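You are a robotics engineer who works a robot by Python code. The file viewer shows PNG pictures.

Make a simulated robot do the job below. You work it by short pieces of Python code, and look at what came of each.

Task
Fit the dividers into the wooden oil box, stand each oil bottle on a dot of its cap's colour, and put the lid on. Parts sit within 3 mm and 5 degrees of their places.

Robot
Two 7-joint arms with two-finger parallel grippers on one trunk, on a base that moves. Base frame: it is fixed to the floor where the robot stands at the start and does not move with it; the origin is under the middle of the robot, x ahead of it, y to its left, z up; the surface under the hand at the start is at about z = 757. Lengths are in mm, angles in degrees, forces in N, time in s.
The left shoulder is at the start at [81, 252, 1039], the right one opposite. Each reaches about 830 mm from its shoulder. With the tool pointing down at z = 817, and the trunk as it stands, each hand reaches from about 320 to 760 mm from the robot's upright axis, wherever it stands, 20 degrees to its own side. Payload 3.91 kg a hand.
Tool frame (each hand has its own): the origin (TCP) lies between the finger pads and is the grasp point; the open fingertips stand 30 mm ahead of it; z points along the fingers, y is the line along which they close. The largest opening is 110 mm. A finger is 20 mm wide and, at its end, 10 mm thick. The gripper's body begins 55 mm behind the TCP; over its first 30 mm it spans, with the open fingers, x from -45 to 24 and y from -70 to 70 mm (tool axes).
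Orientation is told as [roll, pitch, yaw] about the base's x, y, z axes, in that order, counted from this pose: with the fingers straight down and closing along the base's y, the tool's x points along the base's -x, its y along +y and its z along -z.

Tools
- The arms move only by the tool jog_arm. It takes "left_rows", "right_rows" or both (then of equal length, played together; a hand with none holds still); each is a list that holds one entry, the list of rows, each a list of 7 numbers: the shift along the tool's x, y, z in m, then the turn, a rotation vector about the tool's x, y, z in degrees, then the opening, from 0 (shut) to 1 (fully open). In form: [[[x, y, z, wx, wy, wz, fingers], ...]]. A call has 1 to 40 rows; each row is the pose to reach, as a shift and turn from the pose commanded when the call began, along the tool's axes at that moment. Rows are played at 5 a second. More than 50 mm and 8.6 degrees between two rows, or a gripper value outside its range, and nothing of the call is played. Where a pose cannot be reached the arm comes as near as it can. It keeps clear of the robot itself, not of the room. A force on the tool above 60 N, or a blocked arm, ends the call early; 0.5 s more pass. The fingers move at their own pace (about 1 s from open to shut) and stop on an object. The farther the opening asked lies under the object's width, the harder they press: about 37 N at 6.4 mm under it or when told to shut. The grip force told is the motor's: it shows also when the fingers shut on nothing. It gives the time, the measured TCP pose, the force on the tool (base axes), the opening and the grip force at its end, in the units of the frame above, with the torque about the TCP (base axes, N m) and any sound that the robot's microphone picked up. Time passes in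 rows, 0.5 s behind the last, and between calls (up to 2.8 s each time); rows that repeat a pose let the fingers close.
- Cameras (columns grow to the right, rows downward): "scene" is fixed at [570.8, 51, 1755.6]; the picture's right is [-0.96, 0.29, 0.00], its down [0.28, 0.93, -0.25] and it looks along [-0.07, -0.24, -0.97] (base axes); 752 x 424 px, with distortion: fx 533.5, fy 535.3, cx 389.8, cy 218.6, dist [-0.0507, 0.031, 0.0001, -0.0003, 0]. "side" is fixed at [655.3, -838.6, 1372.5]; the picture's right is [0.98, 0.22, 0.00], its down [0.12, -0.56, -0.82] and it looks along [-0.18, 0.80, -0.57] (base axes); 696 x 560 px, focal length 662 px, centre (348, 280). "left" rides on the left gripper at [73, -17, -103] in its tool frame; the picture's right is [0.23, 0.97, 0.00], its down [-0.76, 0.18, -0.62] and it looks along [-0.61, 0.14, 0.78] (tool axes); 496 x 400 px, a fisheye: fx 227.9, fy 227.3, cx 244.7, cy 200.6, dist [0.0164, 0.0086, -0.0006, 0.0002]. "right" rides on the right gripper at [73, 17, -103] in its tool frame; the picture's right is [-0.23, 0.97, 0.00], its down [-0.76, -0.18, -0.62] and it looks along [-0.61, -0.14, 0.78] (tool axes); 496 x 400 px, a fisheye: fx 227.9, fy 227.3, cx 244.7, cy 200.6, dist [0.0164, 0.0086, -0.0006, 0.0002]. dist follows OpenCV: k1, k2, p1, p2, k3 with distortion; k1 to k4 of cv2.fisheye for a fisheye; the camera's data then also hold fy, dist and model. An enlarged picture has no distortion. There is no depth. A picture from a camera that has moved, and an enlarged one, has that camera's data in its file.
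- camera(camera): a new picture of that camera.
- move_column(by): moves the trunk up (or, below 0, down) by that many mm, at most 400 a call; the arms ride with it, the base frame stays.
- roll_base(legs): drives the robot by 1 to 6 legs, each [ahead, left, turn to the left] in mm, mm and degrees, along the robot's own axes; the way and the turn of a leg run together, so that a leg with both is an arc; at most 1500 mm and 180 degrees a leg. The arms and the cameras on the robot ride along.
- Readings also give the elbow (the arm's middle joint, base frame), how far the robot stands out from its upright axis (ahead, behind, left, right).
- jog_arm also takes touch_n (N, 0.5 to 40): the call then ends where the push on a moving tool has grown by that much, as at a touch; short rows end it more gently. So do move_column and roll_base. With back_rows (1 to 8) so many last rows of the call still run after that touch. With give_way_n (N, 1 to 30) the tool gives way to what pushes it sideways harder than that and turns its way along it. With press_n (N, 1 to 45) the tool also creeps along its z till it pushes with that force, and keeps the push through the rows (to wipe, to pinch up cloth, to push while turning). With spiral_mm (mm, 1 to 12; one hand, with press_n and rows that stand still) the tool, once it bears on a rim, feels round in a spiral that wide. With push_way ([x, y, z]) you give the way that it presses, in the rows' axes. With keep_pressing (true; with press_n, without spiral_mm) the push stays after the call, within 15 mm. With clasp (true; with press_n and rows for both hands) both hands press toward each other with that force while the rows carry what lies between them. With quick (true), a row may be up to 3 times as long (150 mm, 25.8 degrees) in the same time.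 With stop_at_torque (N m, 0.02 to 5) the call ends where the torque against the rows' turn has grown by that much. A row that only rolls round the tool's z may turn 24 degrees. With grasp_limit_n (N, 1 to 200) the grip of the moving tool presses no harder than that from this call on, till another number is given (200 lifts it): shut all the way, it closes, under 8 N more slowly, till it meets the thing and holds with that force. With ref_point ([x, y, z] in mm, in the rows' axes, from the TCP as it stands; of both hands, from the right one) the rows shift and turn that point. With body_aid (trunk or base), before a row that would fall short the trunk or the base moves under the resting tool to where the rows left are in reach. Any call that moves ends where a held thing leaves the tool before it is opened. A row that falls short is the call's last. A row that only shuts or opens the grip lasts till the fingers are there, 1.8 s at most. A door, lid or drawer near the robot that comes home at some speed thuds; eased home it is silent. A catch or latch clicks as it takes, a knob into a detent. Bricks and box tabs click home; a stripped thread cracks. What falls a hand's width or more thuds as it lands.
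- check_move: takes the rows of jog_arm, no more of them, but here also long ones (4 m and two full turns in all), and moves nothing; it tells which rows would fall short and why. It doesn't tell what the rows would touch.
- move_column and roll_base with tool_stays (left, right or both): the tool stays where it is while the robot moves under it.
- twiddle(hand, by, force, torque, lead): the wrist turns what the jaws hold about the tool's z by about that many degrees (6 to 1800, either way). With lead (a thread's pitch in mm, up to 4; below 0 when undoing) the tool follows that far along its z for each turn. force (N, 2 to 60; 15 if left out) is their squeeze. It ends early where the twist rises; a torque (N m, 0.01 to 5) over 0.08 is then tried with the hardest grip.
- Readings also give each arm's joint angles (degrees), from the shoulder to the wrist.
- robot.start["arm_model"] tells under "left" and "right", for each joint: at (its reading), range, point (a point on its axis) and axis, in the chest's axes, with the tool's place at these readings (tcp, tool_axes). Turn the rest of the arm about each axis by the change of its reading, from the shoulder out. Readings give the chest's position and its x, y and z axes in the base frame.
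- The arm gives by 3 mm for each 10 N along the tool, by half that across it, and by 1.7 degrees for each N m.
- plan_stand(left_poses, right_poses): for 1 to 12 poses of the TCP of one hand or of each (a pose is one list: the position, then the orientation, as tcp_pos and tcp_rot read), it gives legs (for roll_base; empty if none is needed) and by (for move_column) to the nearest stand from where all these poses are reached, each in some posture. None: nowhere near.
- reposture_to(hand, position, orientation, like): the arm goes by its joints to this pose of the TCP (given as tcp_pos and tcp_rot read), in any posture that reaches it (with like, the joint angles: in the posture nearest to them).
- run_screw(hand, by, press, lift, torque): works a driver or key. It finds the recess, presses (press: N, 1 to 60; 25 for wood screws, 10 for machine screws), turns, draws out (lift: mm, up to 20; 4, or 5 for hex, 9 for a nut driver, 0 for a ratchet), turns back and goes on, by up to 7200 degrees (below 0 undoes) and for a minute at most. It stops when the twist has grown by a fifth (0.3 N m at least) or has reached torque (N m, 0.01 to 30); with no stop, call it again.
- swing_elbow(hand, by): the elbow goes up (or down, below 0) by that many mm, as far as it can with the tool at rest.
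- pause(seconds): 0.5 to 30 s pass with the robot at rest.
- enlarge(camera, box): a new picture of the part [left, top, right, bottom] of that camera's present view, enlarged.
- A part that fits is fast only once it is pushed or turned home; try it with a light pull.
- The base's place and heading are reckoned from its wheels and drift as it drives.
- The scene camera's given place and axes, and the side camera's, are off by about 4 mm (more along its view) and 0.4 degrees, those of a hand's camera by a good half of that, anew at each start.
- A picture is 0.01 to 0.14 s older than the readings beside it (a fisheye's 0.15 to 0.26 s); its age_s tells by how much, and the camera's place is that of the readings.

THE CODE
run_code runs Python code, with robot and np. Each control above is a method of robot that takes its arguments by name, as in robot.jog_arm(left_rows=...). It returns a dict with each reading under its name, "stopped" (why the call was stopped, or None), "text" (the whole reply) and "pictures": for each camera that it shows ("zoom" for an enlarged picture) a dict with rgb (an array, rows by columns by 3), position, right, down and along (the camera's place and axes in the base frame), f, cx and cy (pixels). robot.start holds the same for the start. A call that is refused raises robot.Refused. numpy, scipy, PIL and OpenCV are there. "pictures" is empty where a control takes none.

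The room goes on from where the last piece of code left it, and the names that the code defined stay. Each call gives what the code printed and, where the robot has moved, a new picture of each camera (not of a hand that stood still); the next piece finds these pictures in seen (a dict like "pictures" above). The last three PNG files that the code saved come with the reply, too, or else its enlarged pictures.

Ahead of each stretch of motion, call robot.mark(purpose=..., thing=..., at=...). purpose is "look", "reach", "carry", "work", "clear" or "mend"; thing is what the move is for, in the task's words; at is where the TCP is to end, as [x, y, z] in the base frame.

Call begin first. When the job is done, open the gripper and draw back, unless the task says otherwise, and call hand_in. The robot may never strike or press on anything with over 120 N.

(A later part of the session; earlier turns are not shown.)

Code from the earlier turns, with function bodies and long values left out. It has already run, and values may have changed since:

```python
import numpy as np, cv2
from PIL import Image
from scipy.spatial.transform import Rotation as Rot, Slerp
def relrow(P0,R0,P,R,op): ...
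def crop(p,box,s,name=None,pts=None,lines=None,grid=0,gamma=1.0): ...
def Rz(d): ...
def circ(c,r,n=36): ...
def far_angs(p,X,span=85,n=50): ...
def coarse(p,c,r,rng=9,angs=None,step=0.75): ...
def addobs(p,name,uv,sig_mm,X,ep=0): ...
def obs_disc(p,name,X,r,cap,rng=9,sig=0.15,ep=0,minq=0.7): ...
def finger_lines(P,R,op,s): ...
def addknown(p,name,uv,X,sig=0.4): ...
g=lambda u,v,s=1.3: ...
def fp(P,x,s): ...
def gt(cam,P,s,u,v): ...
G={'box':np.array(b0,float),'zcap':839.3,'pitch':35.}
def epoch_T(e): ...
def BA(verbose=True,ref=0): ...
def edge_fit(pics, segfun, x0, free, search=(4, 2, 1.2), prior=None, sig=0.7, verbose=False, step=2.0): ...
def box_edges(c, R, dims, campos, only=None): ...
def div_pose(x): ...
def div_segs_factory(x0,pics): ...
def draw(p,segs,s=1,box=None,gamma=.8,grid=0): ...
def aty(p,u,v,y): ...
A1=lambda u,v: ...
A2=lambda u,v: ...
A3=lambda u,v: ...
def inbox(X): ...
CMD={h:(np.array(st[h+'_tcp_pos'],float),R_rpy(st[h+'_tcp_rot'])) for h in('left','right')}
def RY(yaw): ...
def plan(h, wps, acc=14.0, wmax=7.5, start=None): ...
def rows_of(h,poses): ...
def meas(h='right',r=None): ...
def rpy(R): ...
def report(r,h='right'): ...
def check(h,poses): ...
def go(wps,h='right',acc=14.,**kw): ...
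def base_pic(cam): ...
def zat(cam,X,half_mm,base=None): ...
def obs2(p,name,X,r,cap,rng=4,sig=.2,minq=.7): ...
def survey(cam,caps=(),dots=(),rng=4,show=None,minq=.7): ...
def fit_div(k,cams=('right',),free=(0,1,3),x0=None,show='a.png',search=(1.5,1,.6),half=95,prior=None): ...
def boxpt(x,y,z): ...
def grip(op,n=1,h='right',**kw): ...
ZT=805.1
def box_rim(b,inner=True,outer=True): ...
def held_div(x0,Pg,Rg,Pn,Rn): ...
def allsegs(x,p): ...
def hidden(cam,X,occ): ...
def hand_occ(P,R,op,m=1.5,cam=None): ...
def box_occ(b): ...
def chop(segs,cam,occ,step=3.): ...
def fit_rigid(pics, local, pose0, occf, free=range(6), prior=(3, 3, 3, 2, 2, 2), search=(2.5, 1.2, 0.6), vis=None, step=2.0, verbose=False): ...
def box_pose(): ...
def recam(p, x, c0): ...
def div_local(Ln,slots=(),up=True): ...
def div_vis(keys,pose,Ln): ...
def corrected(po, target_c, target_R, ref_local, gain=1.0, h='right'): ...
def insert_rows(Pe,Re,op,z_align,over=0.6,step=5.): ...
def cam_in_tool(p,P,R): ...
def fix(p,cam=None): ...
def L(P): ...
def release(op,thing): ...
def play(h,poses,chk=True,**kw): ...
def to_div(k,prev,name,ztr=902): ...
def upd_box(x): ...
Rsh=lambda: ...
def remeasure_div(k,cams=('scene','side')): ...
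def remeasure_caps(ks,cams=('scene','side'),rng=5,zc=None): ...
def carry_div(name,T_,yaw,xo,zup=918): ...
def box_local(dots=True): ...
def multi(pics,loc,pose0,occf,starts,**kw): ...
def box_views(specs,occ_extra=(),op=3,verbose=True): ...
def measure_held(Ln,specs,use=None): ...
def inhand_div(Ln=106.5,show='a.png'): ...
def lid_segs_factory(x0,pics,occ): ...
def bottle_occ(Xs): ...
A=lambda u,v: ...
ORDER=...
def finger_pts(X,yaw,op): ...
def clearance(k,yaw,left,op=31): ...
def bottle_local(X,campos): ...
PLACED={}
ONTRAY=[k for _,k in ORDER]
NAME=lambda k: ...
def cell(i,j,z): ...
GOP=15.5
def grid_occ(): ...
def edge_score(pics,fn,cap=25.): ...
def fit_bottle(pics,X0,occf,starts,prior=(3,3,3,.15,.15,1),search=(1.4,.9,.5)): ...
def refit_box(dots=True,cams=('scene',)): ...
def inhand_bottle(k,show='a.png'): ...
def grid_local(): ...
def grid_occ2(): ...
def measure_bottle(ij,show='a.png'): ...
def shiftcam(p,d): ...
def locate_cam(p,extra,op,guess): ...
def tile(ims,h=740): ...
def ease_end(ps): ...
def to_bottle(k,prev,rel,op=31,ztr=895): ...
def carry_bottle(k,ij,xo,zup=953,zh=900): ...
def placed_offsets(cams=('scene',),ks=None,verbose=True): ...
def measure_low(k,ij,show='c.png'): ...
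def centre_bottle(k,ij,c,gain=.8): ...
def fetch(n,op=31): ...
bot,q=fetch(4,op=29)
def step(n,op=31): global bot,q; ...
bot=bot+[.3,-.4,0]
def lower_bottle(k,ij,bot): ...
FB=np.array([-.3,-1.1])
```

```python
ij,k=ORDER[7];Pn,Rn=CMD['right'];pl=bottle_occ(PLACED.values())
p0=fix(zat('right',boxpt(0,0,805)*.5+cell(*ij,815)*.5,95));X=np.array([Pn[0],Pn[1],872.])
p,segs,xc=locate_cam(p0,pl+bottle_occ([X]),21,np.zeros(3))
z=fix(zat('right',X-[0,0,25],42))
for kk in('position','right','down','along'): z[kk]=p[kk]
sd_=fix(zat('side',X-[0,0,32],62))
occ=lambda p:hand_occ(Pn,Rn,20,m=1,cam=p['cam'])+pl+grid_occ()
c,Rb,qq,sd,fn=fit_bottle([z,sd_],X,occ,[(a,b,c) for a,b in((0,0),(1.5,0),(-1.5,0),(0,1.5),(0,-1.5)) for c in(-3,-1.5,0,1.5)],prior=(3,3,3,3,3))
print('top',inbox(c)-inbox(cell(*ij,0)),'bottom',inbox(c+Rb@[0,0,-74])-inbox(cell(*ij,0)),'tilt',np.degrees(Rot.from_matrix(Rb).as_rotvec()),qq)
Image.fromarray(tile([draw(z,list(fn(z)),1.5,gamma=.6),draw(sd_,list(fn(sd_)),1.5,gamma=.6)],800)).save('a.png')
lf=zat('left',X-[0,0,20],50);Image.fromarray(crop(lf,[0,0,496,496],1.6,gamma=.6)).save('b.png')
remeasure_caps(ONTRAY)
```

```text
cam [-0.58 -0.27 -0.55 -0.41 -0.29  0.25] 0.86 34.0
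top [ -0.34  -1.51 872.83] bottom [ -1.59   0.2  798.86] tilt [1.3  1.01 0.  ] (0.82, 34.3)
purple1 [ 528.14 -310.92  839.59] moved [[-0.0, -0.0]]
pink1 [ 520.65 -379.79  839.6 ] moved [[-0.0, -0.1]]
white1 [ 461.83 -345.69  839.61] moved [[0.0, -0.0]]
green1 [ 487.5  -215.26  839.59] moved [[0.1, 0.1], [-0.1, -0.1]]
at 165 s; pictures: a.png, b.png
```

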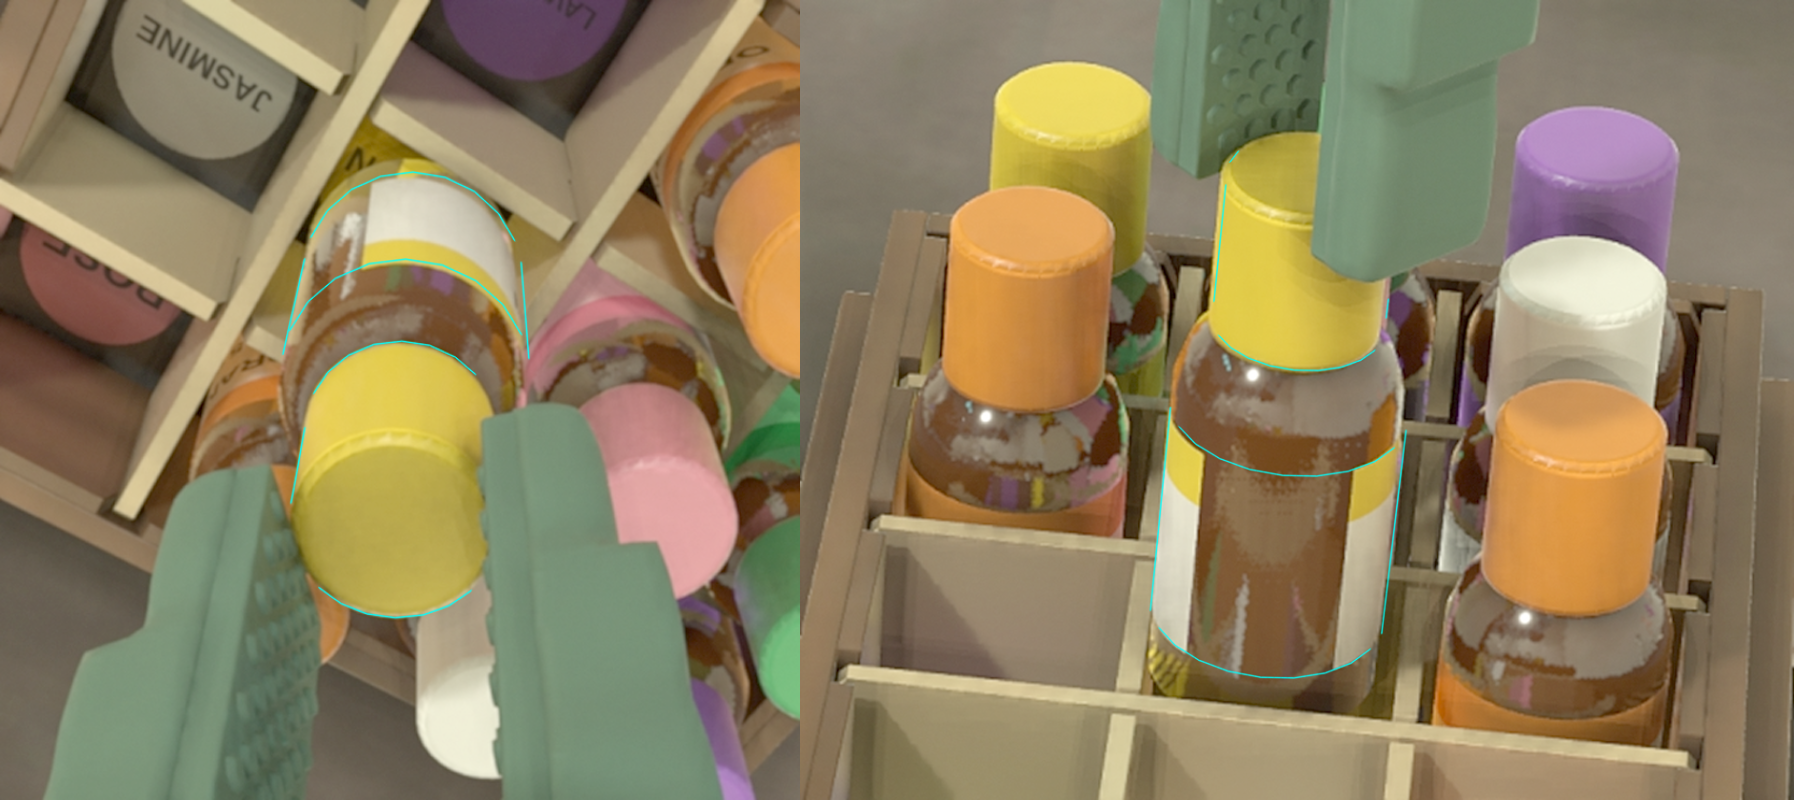

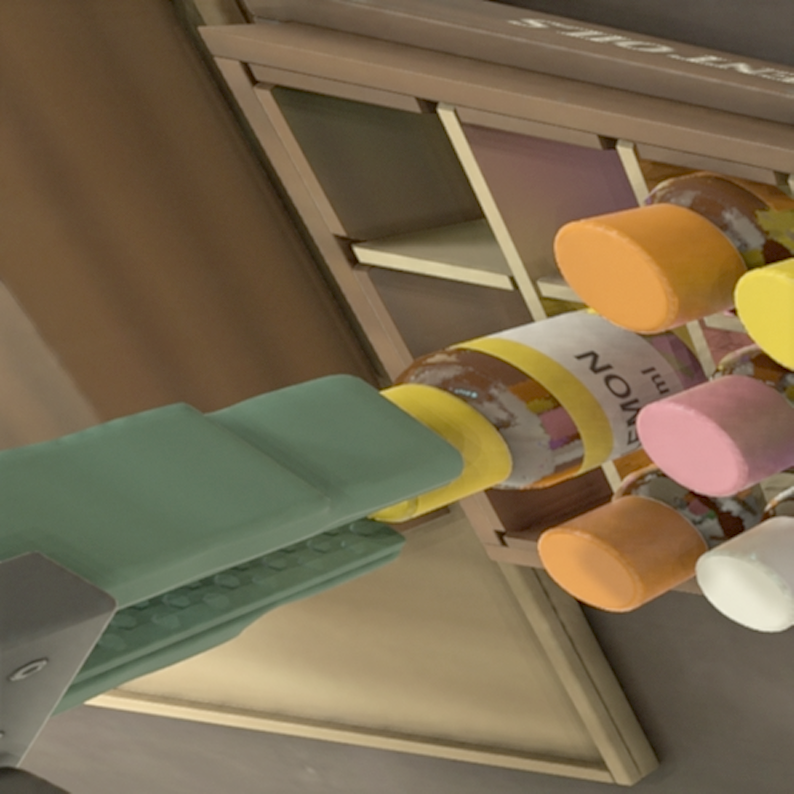

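```python
def rows_of(h,poses):
    P0,R0=CMD[h];return [relrow(P0,R0,P,R,round(float(np.clip(o/110,0,1)),6)) for P,R,o in poses]
P,R=CMD['right'];ze=P[2]-(798.86-765.5);xy=P[:2]+[.9,.7]
zs=[P[2]-1.5,P[2]-4.5]+np.arange(P[2]-9,ze+3,-4.5).tolist()+[ze+1.2,ze-1]
robot.mark(purpose='carry',thing=NAME(k)+' onto its dot',at=L([*xy,ze]))
r=play('right',[(np.array([*(P[:2]+(xy-P[:2])*min(1,(i+1)/3)),zz]),R,GOP) for i,zz in enumerate(zs)],touch_n=4)
PLACED[k]=cell(*ij,839.3)
c,ql=measure_low(k,ij)
```

```text
t 166.7 stop: None | pos [606.9   3.3 865.7] rot [0.0, -0.2, 46.5] | meas-cmd [ 0.18 -0.3   0.06] [ 0.15 -0.14 -0.17] 
   F [-0.7, -0.3, 2.2] M [0.0, -0.04, 0.02] open 19.7 grip 21.5 q [120.8, 11.1, -89.1, 87.1, 88.5, -90.4, 29.4] base [88.8, -3.3, -0.1] chest [153.5, -0.3, 1073.3]
cam [-0.24 -0.15 -1.28 -0.36 -0.12  0.25] 0.82 29.4
LOW: cap off cell [ -0.45  -0.5  839.92] (0.89, 38.1) vs cmd [-1.33 -1.21]
at 167 s; pictures: scene, right, side, c.png
```

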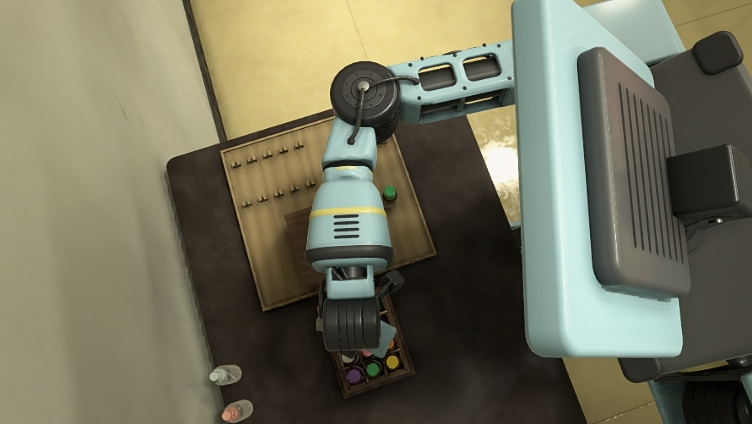

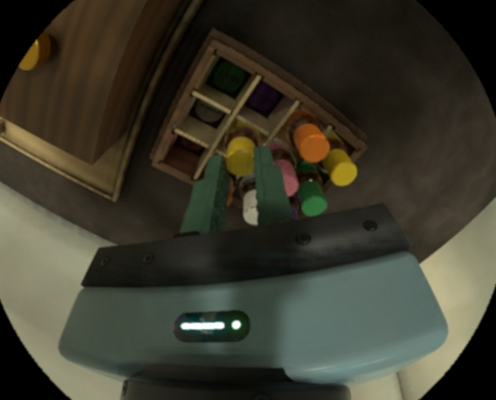

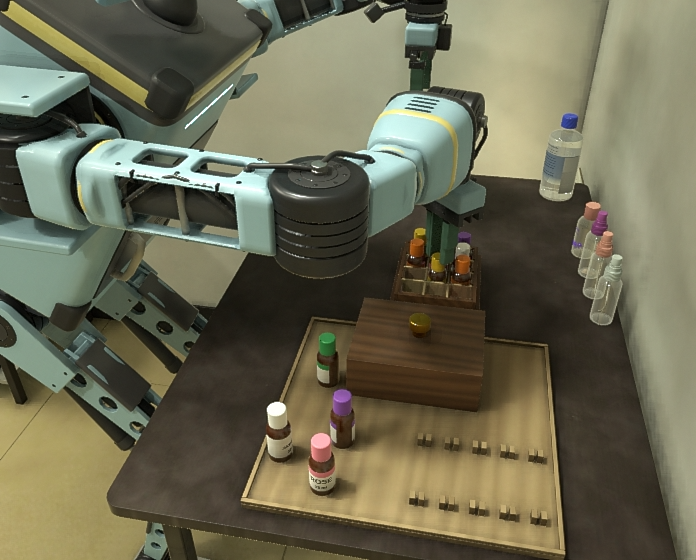

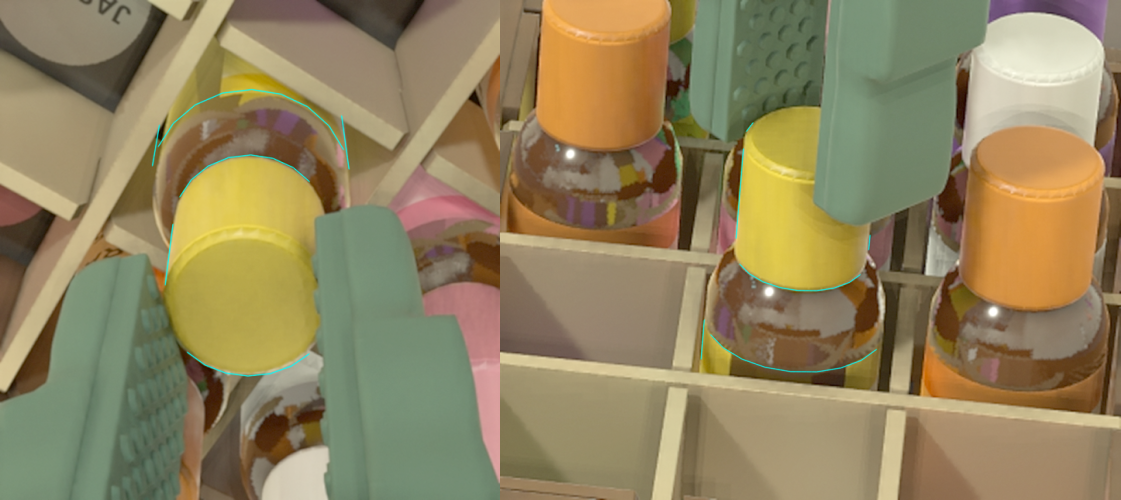

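```python
GOP=12.;FB=np.array([-.2,-.6])
bot,q=fetch(8)
```

```text
t 167.3 stop: None | pos [605.9   2.4 864.8] rot [0.0, -0.2, 46.5] | meas-cmd [-0.82 -1.2  -0.84] [ 0.15 -0.14 -0.17] 
   F [-0.3, 0.6, -0.5] M [-0.04, -0.01, 0.01] open 27.5 grip 0.1 q [120.7, 11.2, -89.2, 87.2, 88.3, -90.3, 29.5] base [88.8, -3.3, -0.1] chest [153.6, -0.4, 1073.3]
t 170.5 stop: None | pos [ 528.4 -311.6  852.8] rot [-0.1, 0.2, 46.5] | meas-cmd [-0.24 -0.08  0.2 ] [-0.21  0.06 -0.1 ] 
   F [0.4, 0.2, 0.0] M [0.0, 0.0, 0.03] open 30.7 grip 0.0 q [117.9, 66.7, -88.5, 122.1, 87.0, -88.9, 8.8] base [88.8, -3.3, -0.1] chest [153.7, -0.4, 1073.1]
cap offset [ 1.95 -0.23 -4.25] (0.99, 44.3) [0.11 0.08 0.21]
box shift [ 0.02 -0.05 -0.01] 0.9
{('pink2', 'scene'): [-0.9, 1.5], ('orange2', 'scene'): [-1.3, 0.4], ('orange1', 'scene'): [-0.0, 1.1], ('yellow1', 'scene'): [-0.9, 0.6]}
t 171.4 stop: None | pos [ 529.3 -311.   852.5] rot [-0.1, 0.2, 46.5] | meas-cmd [-1.29  0.75 -0.1 ] [-0.21  0.06 -0.1 ] 
   F [0.0, -0.9, -0.5] M [-0.01, 0.01, 0.02] open 19.7 grip 29.7 q [117.8, 66.4, -88.4, 121.5, 87.1, -88.9, 8.5] base [88.8, -3.3, -0.1] chest [153.6, -0.3, 1073.1]
t 175.3 stop: None | pos [572.7   0.9 899.2] rot [-0.1, 0.2, 46.5] | meas-cmd [ 1.74 -0.94 -0.8 ] [-0.21  0.06 -0.16] 
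   F [0.0, -0.6, 0.1] M [-0.02, 0.01, -0.01] open 19.7 grip 30.1 q [125.8, 13.1, -89.0, 95.5, 93.3, -91.7, 36.0] base [88.8, -3.3, -0.1] chest [152.5, -0.4, 1070.5]
cam [-1.73  0.34 -0.47 -0.15  0.05  0.15] 0.89 31.6
in hand [ 0.22 -0.6  -3.8 ] (0.9, 45.4) hand cam only [  1.8   -1.11 809.59] 
bottom off cell [ -0.31  -1.68 812.13] tilt [-0.29 -0.26] (0.79, 30.7)
at 175 s; pictures: scene, right, side, b.png, a.png
```

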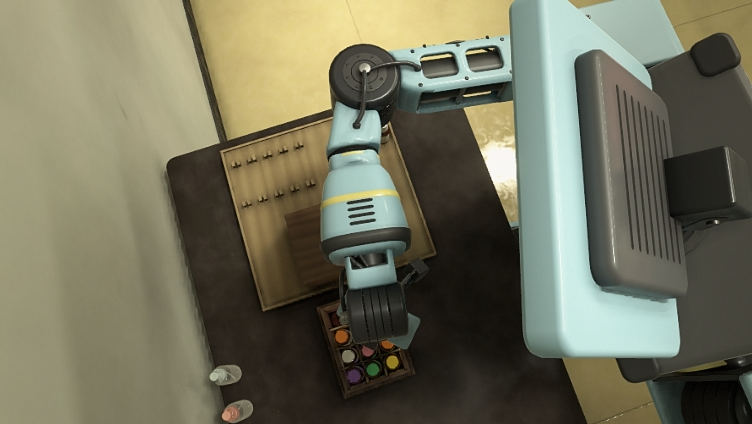

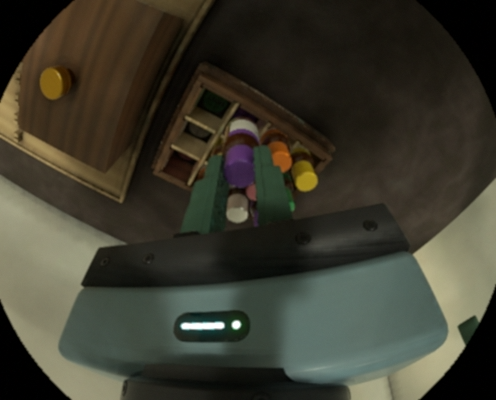

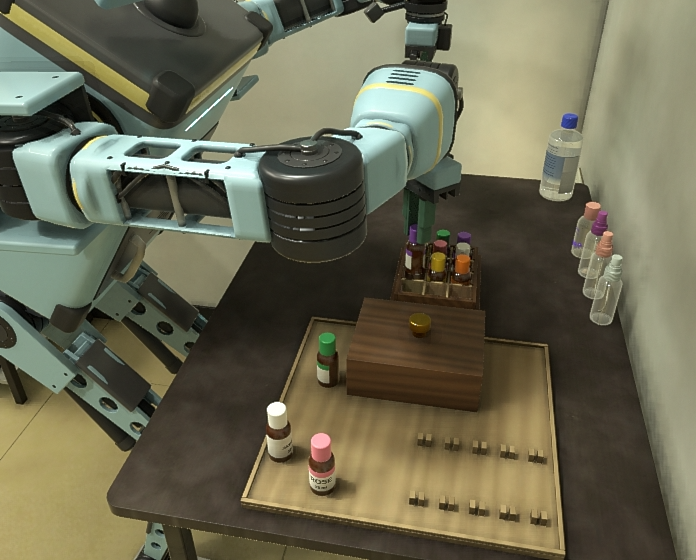

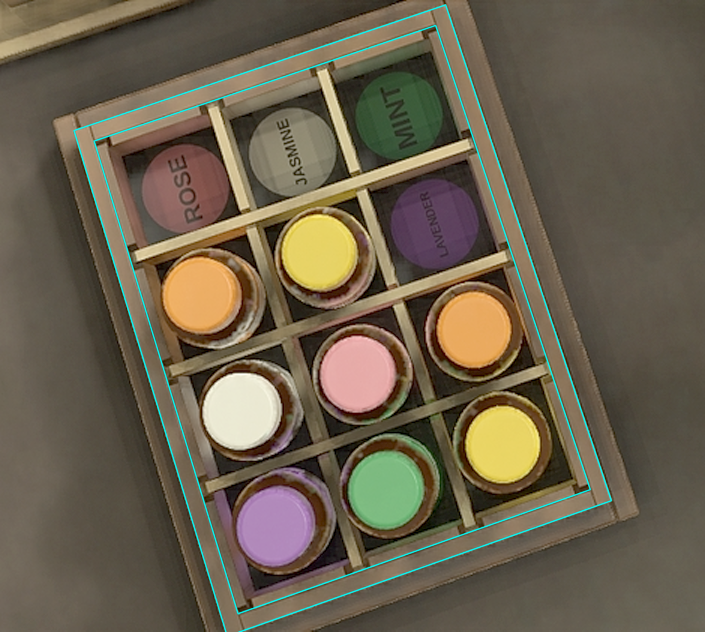

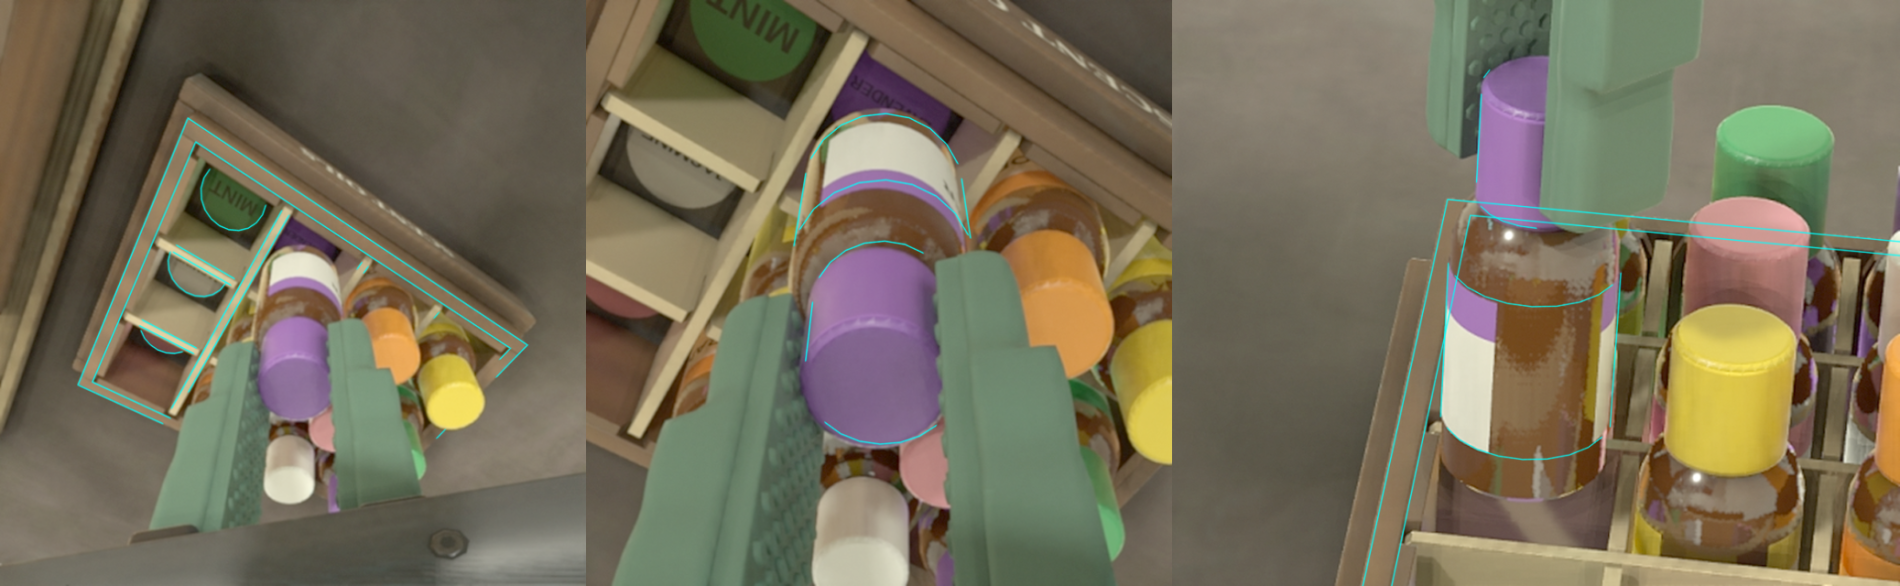

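```python
bot=bot+[.7,.3,-.4];BIAS=np.array([1.2,-.6,0])
step(8)
```

```text
t 178.0 stop: None | pos [572.2   2.8 852.1] rot [0.0, 0.1, 46.6] | meas-cmd [ 1.2  -0.13 -0.67] [-0.07  0.07 -0.06] 
   F [-0.6, 0.1, 1.1] M [0.02, 0.09, 0.02] open 19.7 grip 29.7 q [121.3, 12.9, -91.5, 95.3, 88.8, -88.4, 35.8] base [88.8, -3.3, -0.1] chest [152.3, -0.3, 1070.6]
   aimed z 853.8 got 852.8 h [ 0.44 -1.39]
cam [-0.83  0.51 -1.74 -0.07 -0.03  0.1 ] 0.87 25.3
LOW: cap off cell [  0.09  -0.46 839.82] (0.88, 37.1) vs cmd [ 0.06 -1.54]
t 178.6 stop: None | pos [571.7   2.1 852.1] rot [0.0, 0.1, 46.6] | meas-cmd [ 0.7  -0.83 -0.67] [-0.07  0.07 -0.06] 
   F [0.1, -0.4, 0.9] M [0.02, 0.0, -0.01] open 27.6 grip 0.1 q [121.2, 13.0, -91.6, 95.2, 88.7, -88.4, 35.7] base [88.8, -3.3, -0.1] chest [152.6, -0.4, 1070.5]
t 182.3 stop: None | pos [ 521.6 -379.9  850.9] rot [0.1, 0.3, 46.7] | meas-cmd [-0.25  0.49 -1.7 ] [-0.15  0.28  0.1 ] 
   F [0.7, 0.3, -0.5] M [-0.01, 0.02, 0.03] open 30.4 grip 0.1 q [119.5, 76.2, -89.9, 119.5, 88.1, -88.3, -3.3] base [88.8, -3.3, -0.1] chest [152.6, -0.4, 1070.1]
cap offset [ 0.84 -0.95 -2.36] (0.98, 45.9) [0.16 0.09 0.27]
box shift [ 0.04  0.05 -0.  ] 0.91
{('orange2', 'scene'): [-1.3, 0.4], ('orange1', 'scene'): [-0.1, 1.0], ('yellow1', 'scene'): [-1.0, 0.5], ('purple1', 'scene'): [0.1, -0.6]}
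t 183.2 stop: None | pos [ 522.5 -381.8  850.8] rot [0.1, 0.3, 46.7] | meas-cmd [-0.18 -0.47 -1.8 ] [-0.15  0.28  0.1 ] 
   F [-0.9, 0.6, -0.7] M [0.01, -0.02, -0.01] open 19.4 grip 37.1 q [119.5, 76.2, -89.8, 119.3, 88.1, -88.3, -3.6] base [88.8, -3.3, -0.1] chest [152.6, -0.4, 1070.1]
t 187.5 stop: None | pos [642.  -30.1 899.6] rot [-0.1, -0.1, 46.7] | meas-cmd [ 0.22  0.88 -0.4 ] [ 0.   -0.14  0.04] 
   F [-0.1, 0.0, -0.8] M [-0.01, 0.0, -0.01] open 19.5 grip 37.0 q [125.3, 14.1, -89.8, 82.2, 92.7, -91.3, 21.4] base [88.8, -3.3, -0.1] chest [153.4, -0.1, 1074.0]
cam [-0.34 -1.01 -0.77 -0.48  0.23 -0.01] 0.82 29.1
in hand [ 0.36 -0.02 -1.27] (0.98, 47.2) hand cam only [  0.4    0.31 812.23] 
bottom off cell [  0.83   0.93 814.1 ] tilt [ 0.78 -0.5 ] (0.9, 45.7)
at 187 s; pictures: scene, right, side, c.png, b.png, a.png
```

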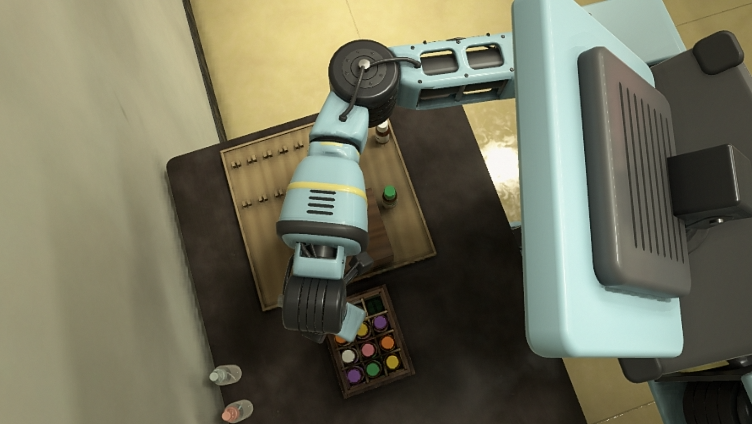

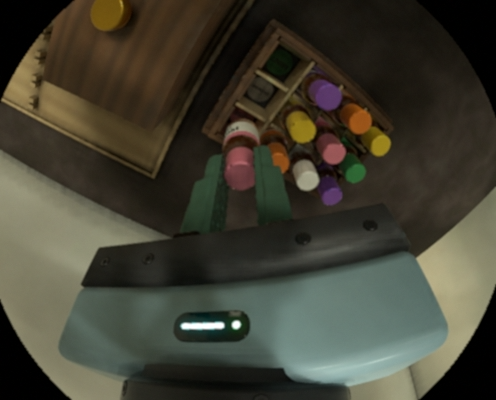

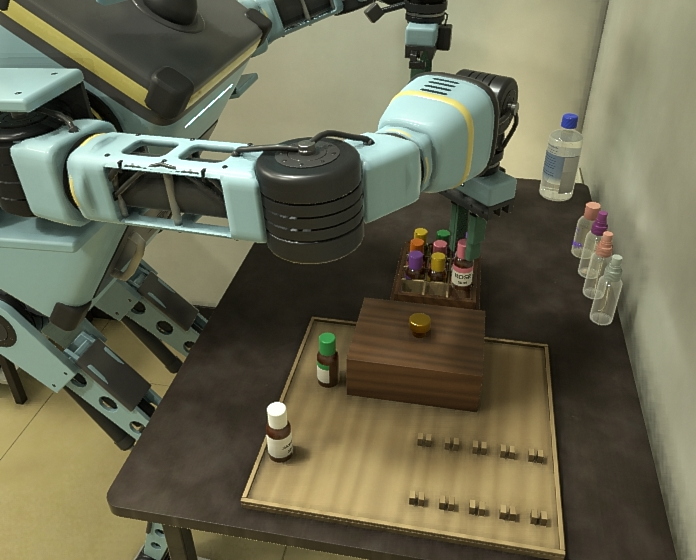

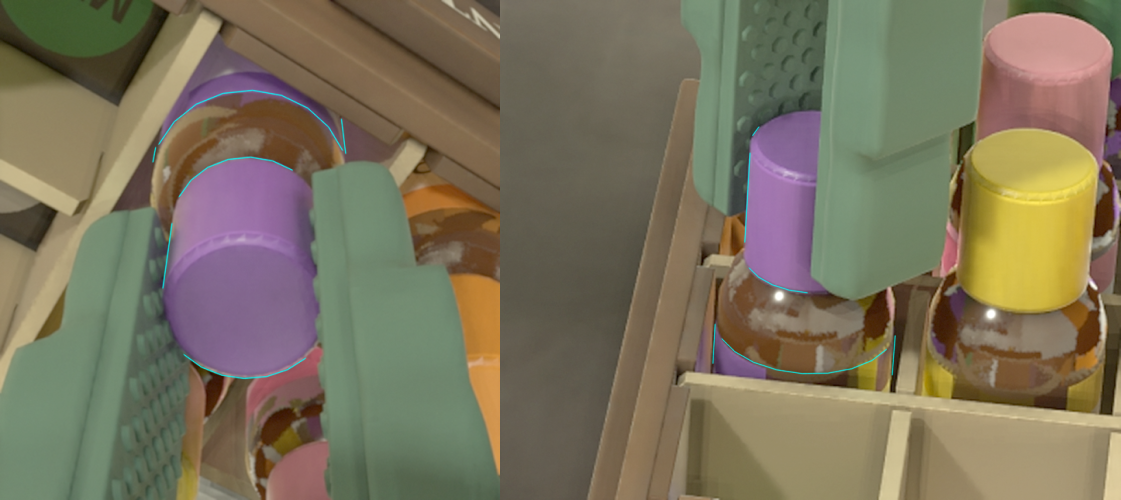

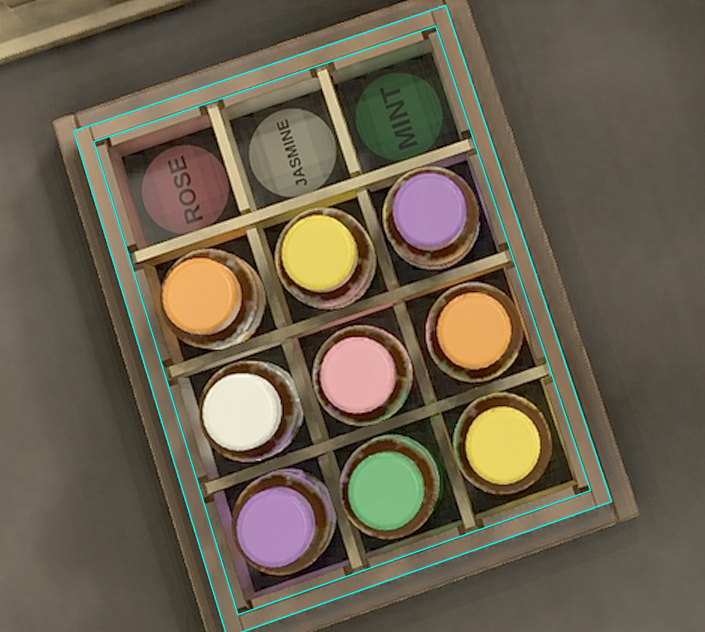

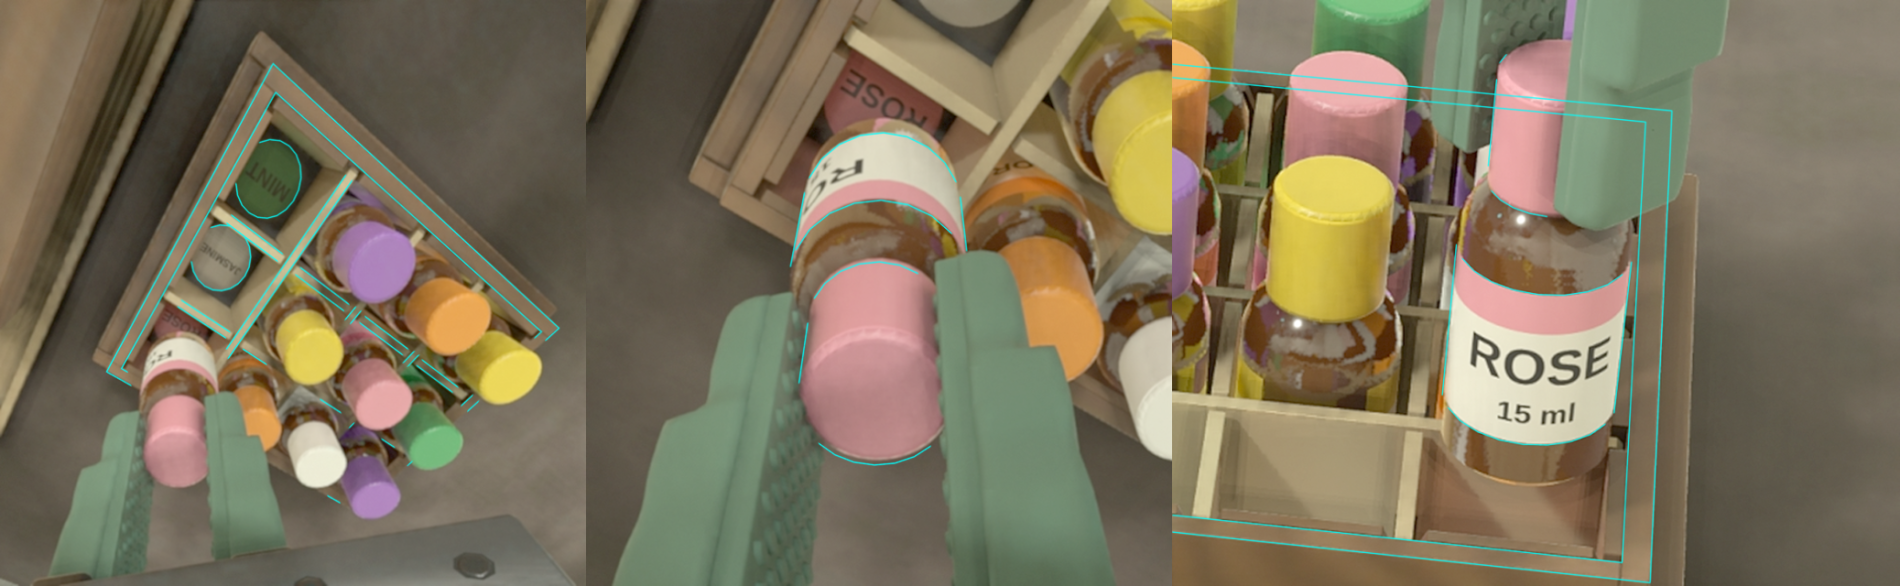

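```python
bot=bot+[-.2,-.3,0]
step(9)
```

```text
t 190.8 stop: stopped in row 12 (right hand): the force on the tool changed by as much as was asked; the commanded pose now lies on the row's line, as far along as the tool got | pos [641.2 -31.1 852. ] rot [-0.1, -0.1, 46.7] | meas-cmd [-0.57 -0.49  1.6 ] [ 0.   -0.14  0.04] 
   F [-0.3, -0.4, 0.0] M [0.02, 0.03, 0.02] open 19.5 grip 36.9 q [120.6, 14.2, -91.6, 82.4, 88.6, -87.8, 21.5] base [88.8, -3.3, -0.1] chest [153.3, -0.2, 1074.0]
   CMD now [641.77 -30.61 852.  ]
   aimed z 851.4 got 852.0 h [0.6  0.65]
cam [-0.08  0.46  0.08 -0.54  0.61  0.12] 0.81 26.2
LOW: cap off cell [  0.02  -0.43 839.6 ] (0.91, 38.4) vs cmd [ 0.04 -0.8 ]
t 191.3 stop: None | pos [641.2 -31.2 851.9] rot [-0.1, -0.1, 46.7] | meas-cmd [-0.57 -0.59 -0.1 ] [ 0.   -0.14  0.04] 
   F [-0.2, 0.1, -0.4] M [0.0, -0.02, -0.01] open 28.3 grip 0.1 q [120.6, 14.2, -91.6, 82.4, 88.6, -87.8, 21.5] base [88.8, -3.3, -0.1] chest [153.3, -0.2, 1074.0]
t 195.0 stop: None | pos [ 463.6 -346.2  851.1] rot [0.2, 0.0, 46.7] | meas-cmd [ 0.57  0.09 -1.5 ] [0.14 0.15 0.1 ] 
   F [0.3, 0.2, -0.6] M [0.0, 0.02, -0.01] open 31.0 grip 0.1 q [115.4, 80.0, -87.3, 133.3, 86.5, -87.9, 6.5] base [88.8, -3.3, -0.1] chest [153.2, -0.2, 1074.4]
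cap offset [-0.99 -0.84 -1.14] (0.95, 41.1) [0.14 0.08 0.25]
box shift [ 0.   -0.02  0.04] 0.92
{('orange1', 'scene'): [-0.1, 1.0], ('yellow1', 'scene'): [-1.0, 0.5], ('purple1', 'scene'): [0.1, -0.6], ('pink1', 'scene'): [0.6, -0.3]}
t 195.9 stop: None | pos [ 462.5 -347.2  852.7] rot [0.2, 0.0, 46.6] | meas-cmd [ 0.45 -0.07  0.1 ] [0.14 0.15 0.  ] 
   F [0.4, 0.2, -0.1] M [0.03, 0.02, 0.03] open 19.5 grip 37.0 q [115.4, 80.5, -87.2, 133.5, 86.7, -87.9, 6.3] base [88.8, -3.3, -0.1] chest [153.2, -0.2, 1074.4]
t 200.0 stop: None | pos [607.5 -32.9 899.4] rot [0.2, 0.0, 46.6] | meas-cmd [ 0.57 -0.89 -0.6 ] [ 0.14  0.15 -0.11] 
   F [-0.4, -0.7, -0.5] M [0.0, -0.02, 0.0] open 19.5 grip 37.6 q [126.8, 16.9, -90.2, 91.6, 94.2, -90.8, 27.9] base [88.8, -3.3, -0.1] chest [154.0, 0.5, 1068.4]
cam [ 0.15 -0.97  4.31 -0.29  0.23  0.04] 0.92 27.6
in hand [ 1.11  0.25 -3.57] (0.93, 41.1) hand cam only [  0.67   0.82 804.87] 
bottom off cell [  1.3    1.45 803.05] tilt [ 0.24 -0.02] (0.87, 31.4)
at 200 s; pictures: scene, right, side, c.png, b.png, a.png
```

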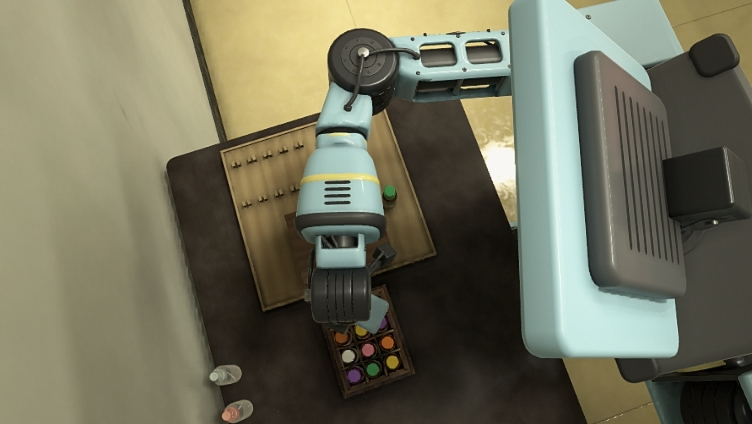

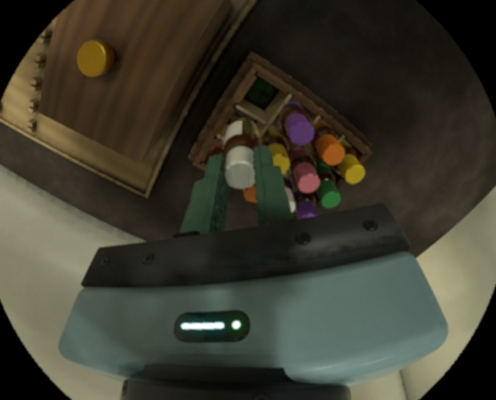

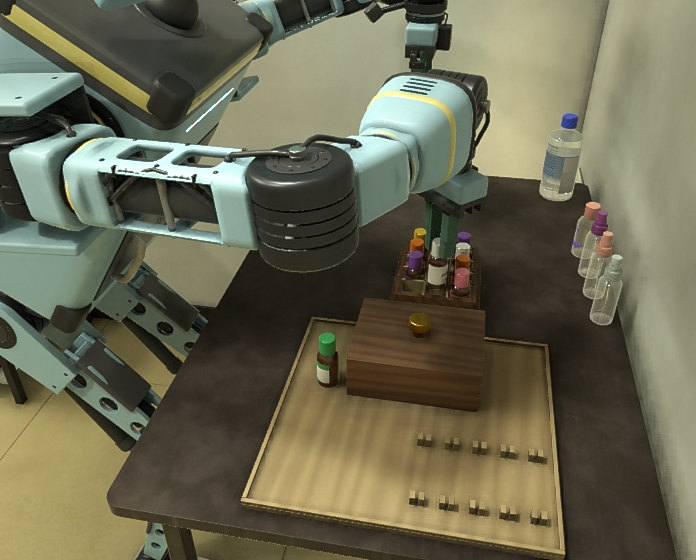

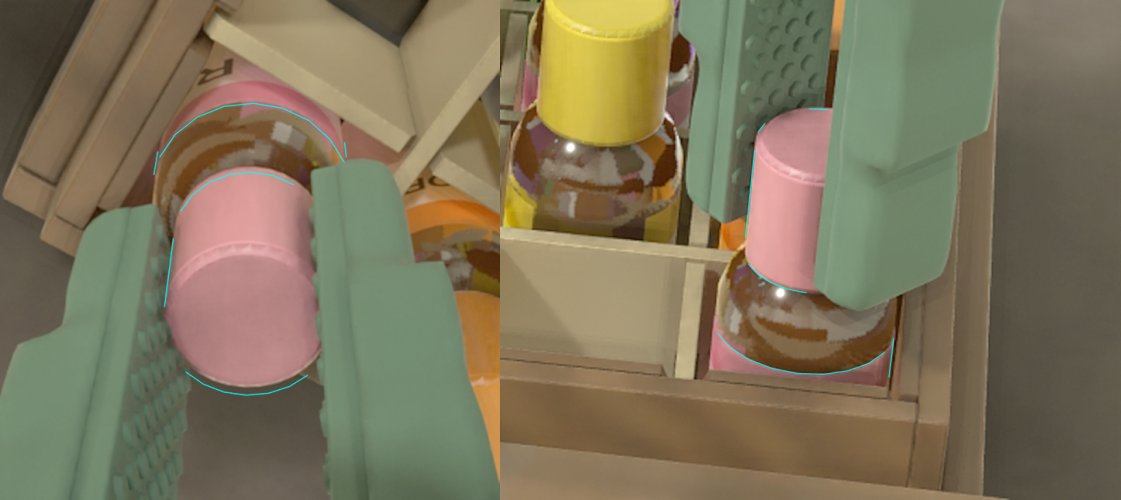

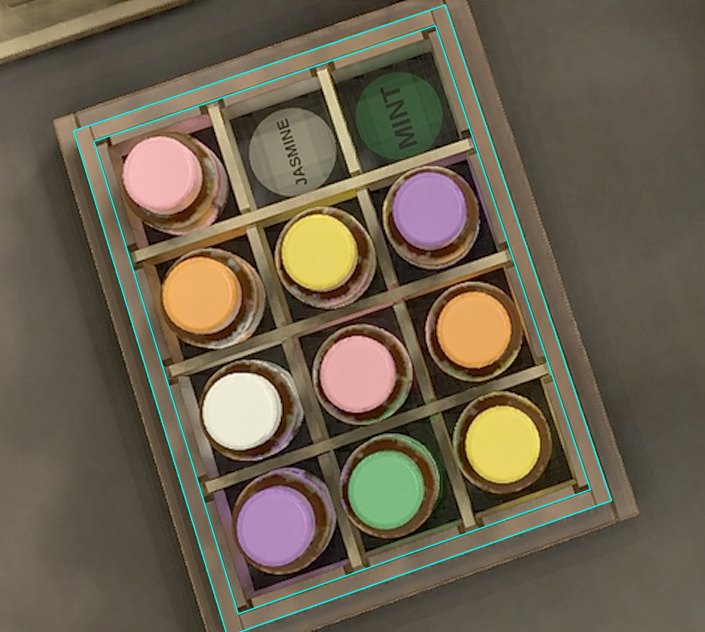

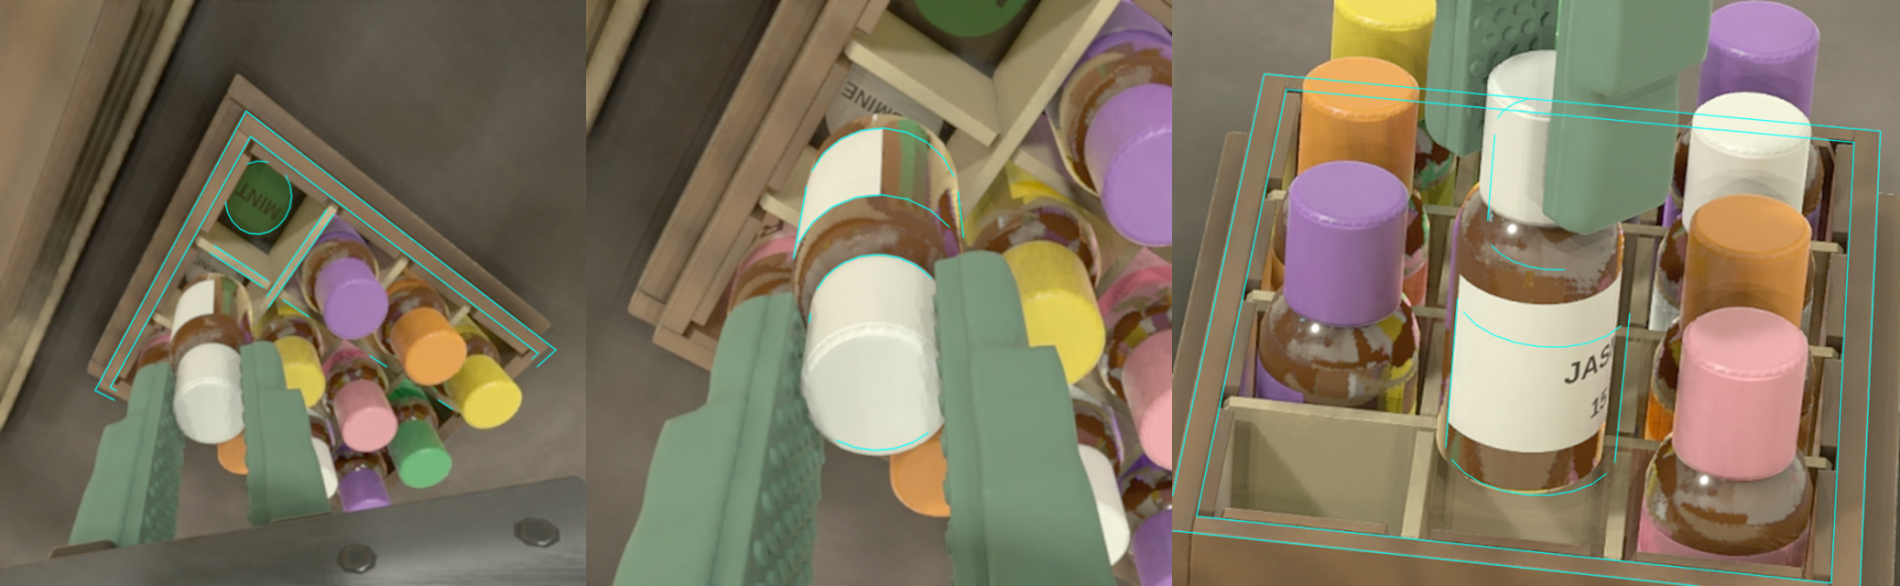

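```python
OFFS={'purple2':(-.7,-1.2),'green2':(1.1,-.9),'yellow2':(1.2,-2.0),'white2':(-1.2,.5),'pink2':(-.9,1.5),'orange2':(-1.3,.4),'orange1':(-.1,1.0),'yellow1':(-1.,.5),'purple1':(.1,-.6),'pink1':(.6,-.3)}
def extra_local(campos):
    S=[];z=786.9-ZT
    S+=[[[-65.6,-83.2,z],[-65.6,83.2,z]],[[-65.6,-83.2,z],[65.6,-83.2,z]]]
    for ij,k in ORDER:
        if k in OFFS:
            c=np.array([(ij[0]-1)*34.9+OFFS[k][0],(ij[1]-1.5)*34.9+OFFS[k][1],839.5-ZT])
            a=np.radians(far_angs({'position':inbox(campos)},c,95,11));C=c+np.stack([10.45*np.cos(a),10.45*np.sin(a),0*a],1)
            S+=[[u,v] for u,v in zip(C[:-1],C[1:])]
    return S
def bottle_occ(Xs): 
    Xs=list(Xs);o=[]
    for X in Xs:
        for a in(0,45):
            o+=[(np.array([X[0],X[1],X[2]-50]),Rz(a),[25,25,50]),(np.array([X[0],X[1],X[2]-13.5]),Rz(a),[18,18,24])]
    return o
def locate_cam(p,extra,op,guess):
    Pn,Rn=CMD['right'];best=None;loc=box_local()+grid_local()+extra_local(p['position']);c0,R0=box_pose()
    for s in [(a,b,-1.2) for a in(-1.5,0,1.5) for b in(-1.5,0,1.5)]+[(0,0,.5),(0,0,-3)]:
        s=np.array(s,float)+guess;ps=shiftcam(p,-s)
        occf=lambda p:hand_occ(Pn-s,Rn,op,cam=p['cam'])+box_occ(G['box'])+grid_occ2()+list(extra)
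        po,x,q,sd,fn=fit_rigid([ps],loc,(c0,R0),occf,prior=(1,1,.5,.06,.06,.15),search=(1.3,.8,.5),step=2.5)
        sc=edge_score([ps],fn)-3*max(0,abs(x[2]+s[2]+1.3)-2.5)
        if best is None or sc>best[0]: best=(sc,x+np.r_[s,0,0,0],q,np.array(fn(ps))+s)
    print('cam',best[1],best[2],round(best[0],1));return recam(p,best[1],c0),best[3],best[1]
bot,q=measure_bottle(ORDER[10][0])
```

```text
cam [ 0.72 -0.59 -0.82 -0.45  0.28 -0.06] 0.85 29.0
in hand [ 1.14  0.25 -3.58] (0.88, 40.7) hand cam only [  0.1    0.21 809.84] 
bottom off cell [ -0.7    0.61 812.28] tilt [0.76 0.05] (0.78, 40.3)
at 200 s; pictures: a.png
```

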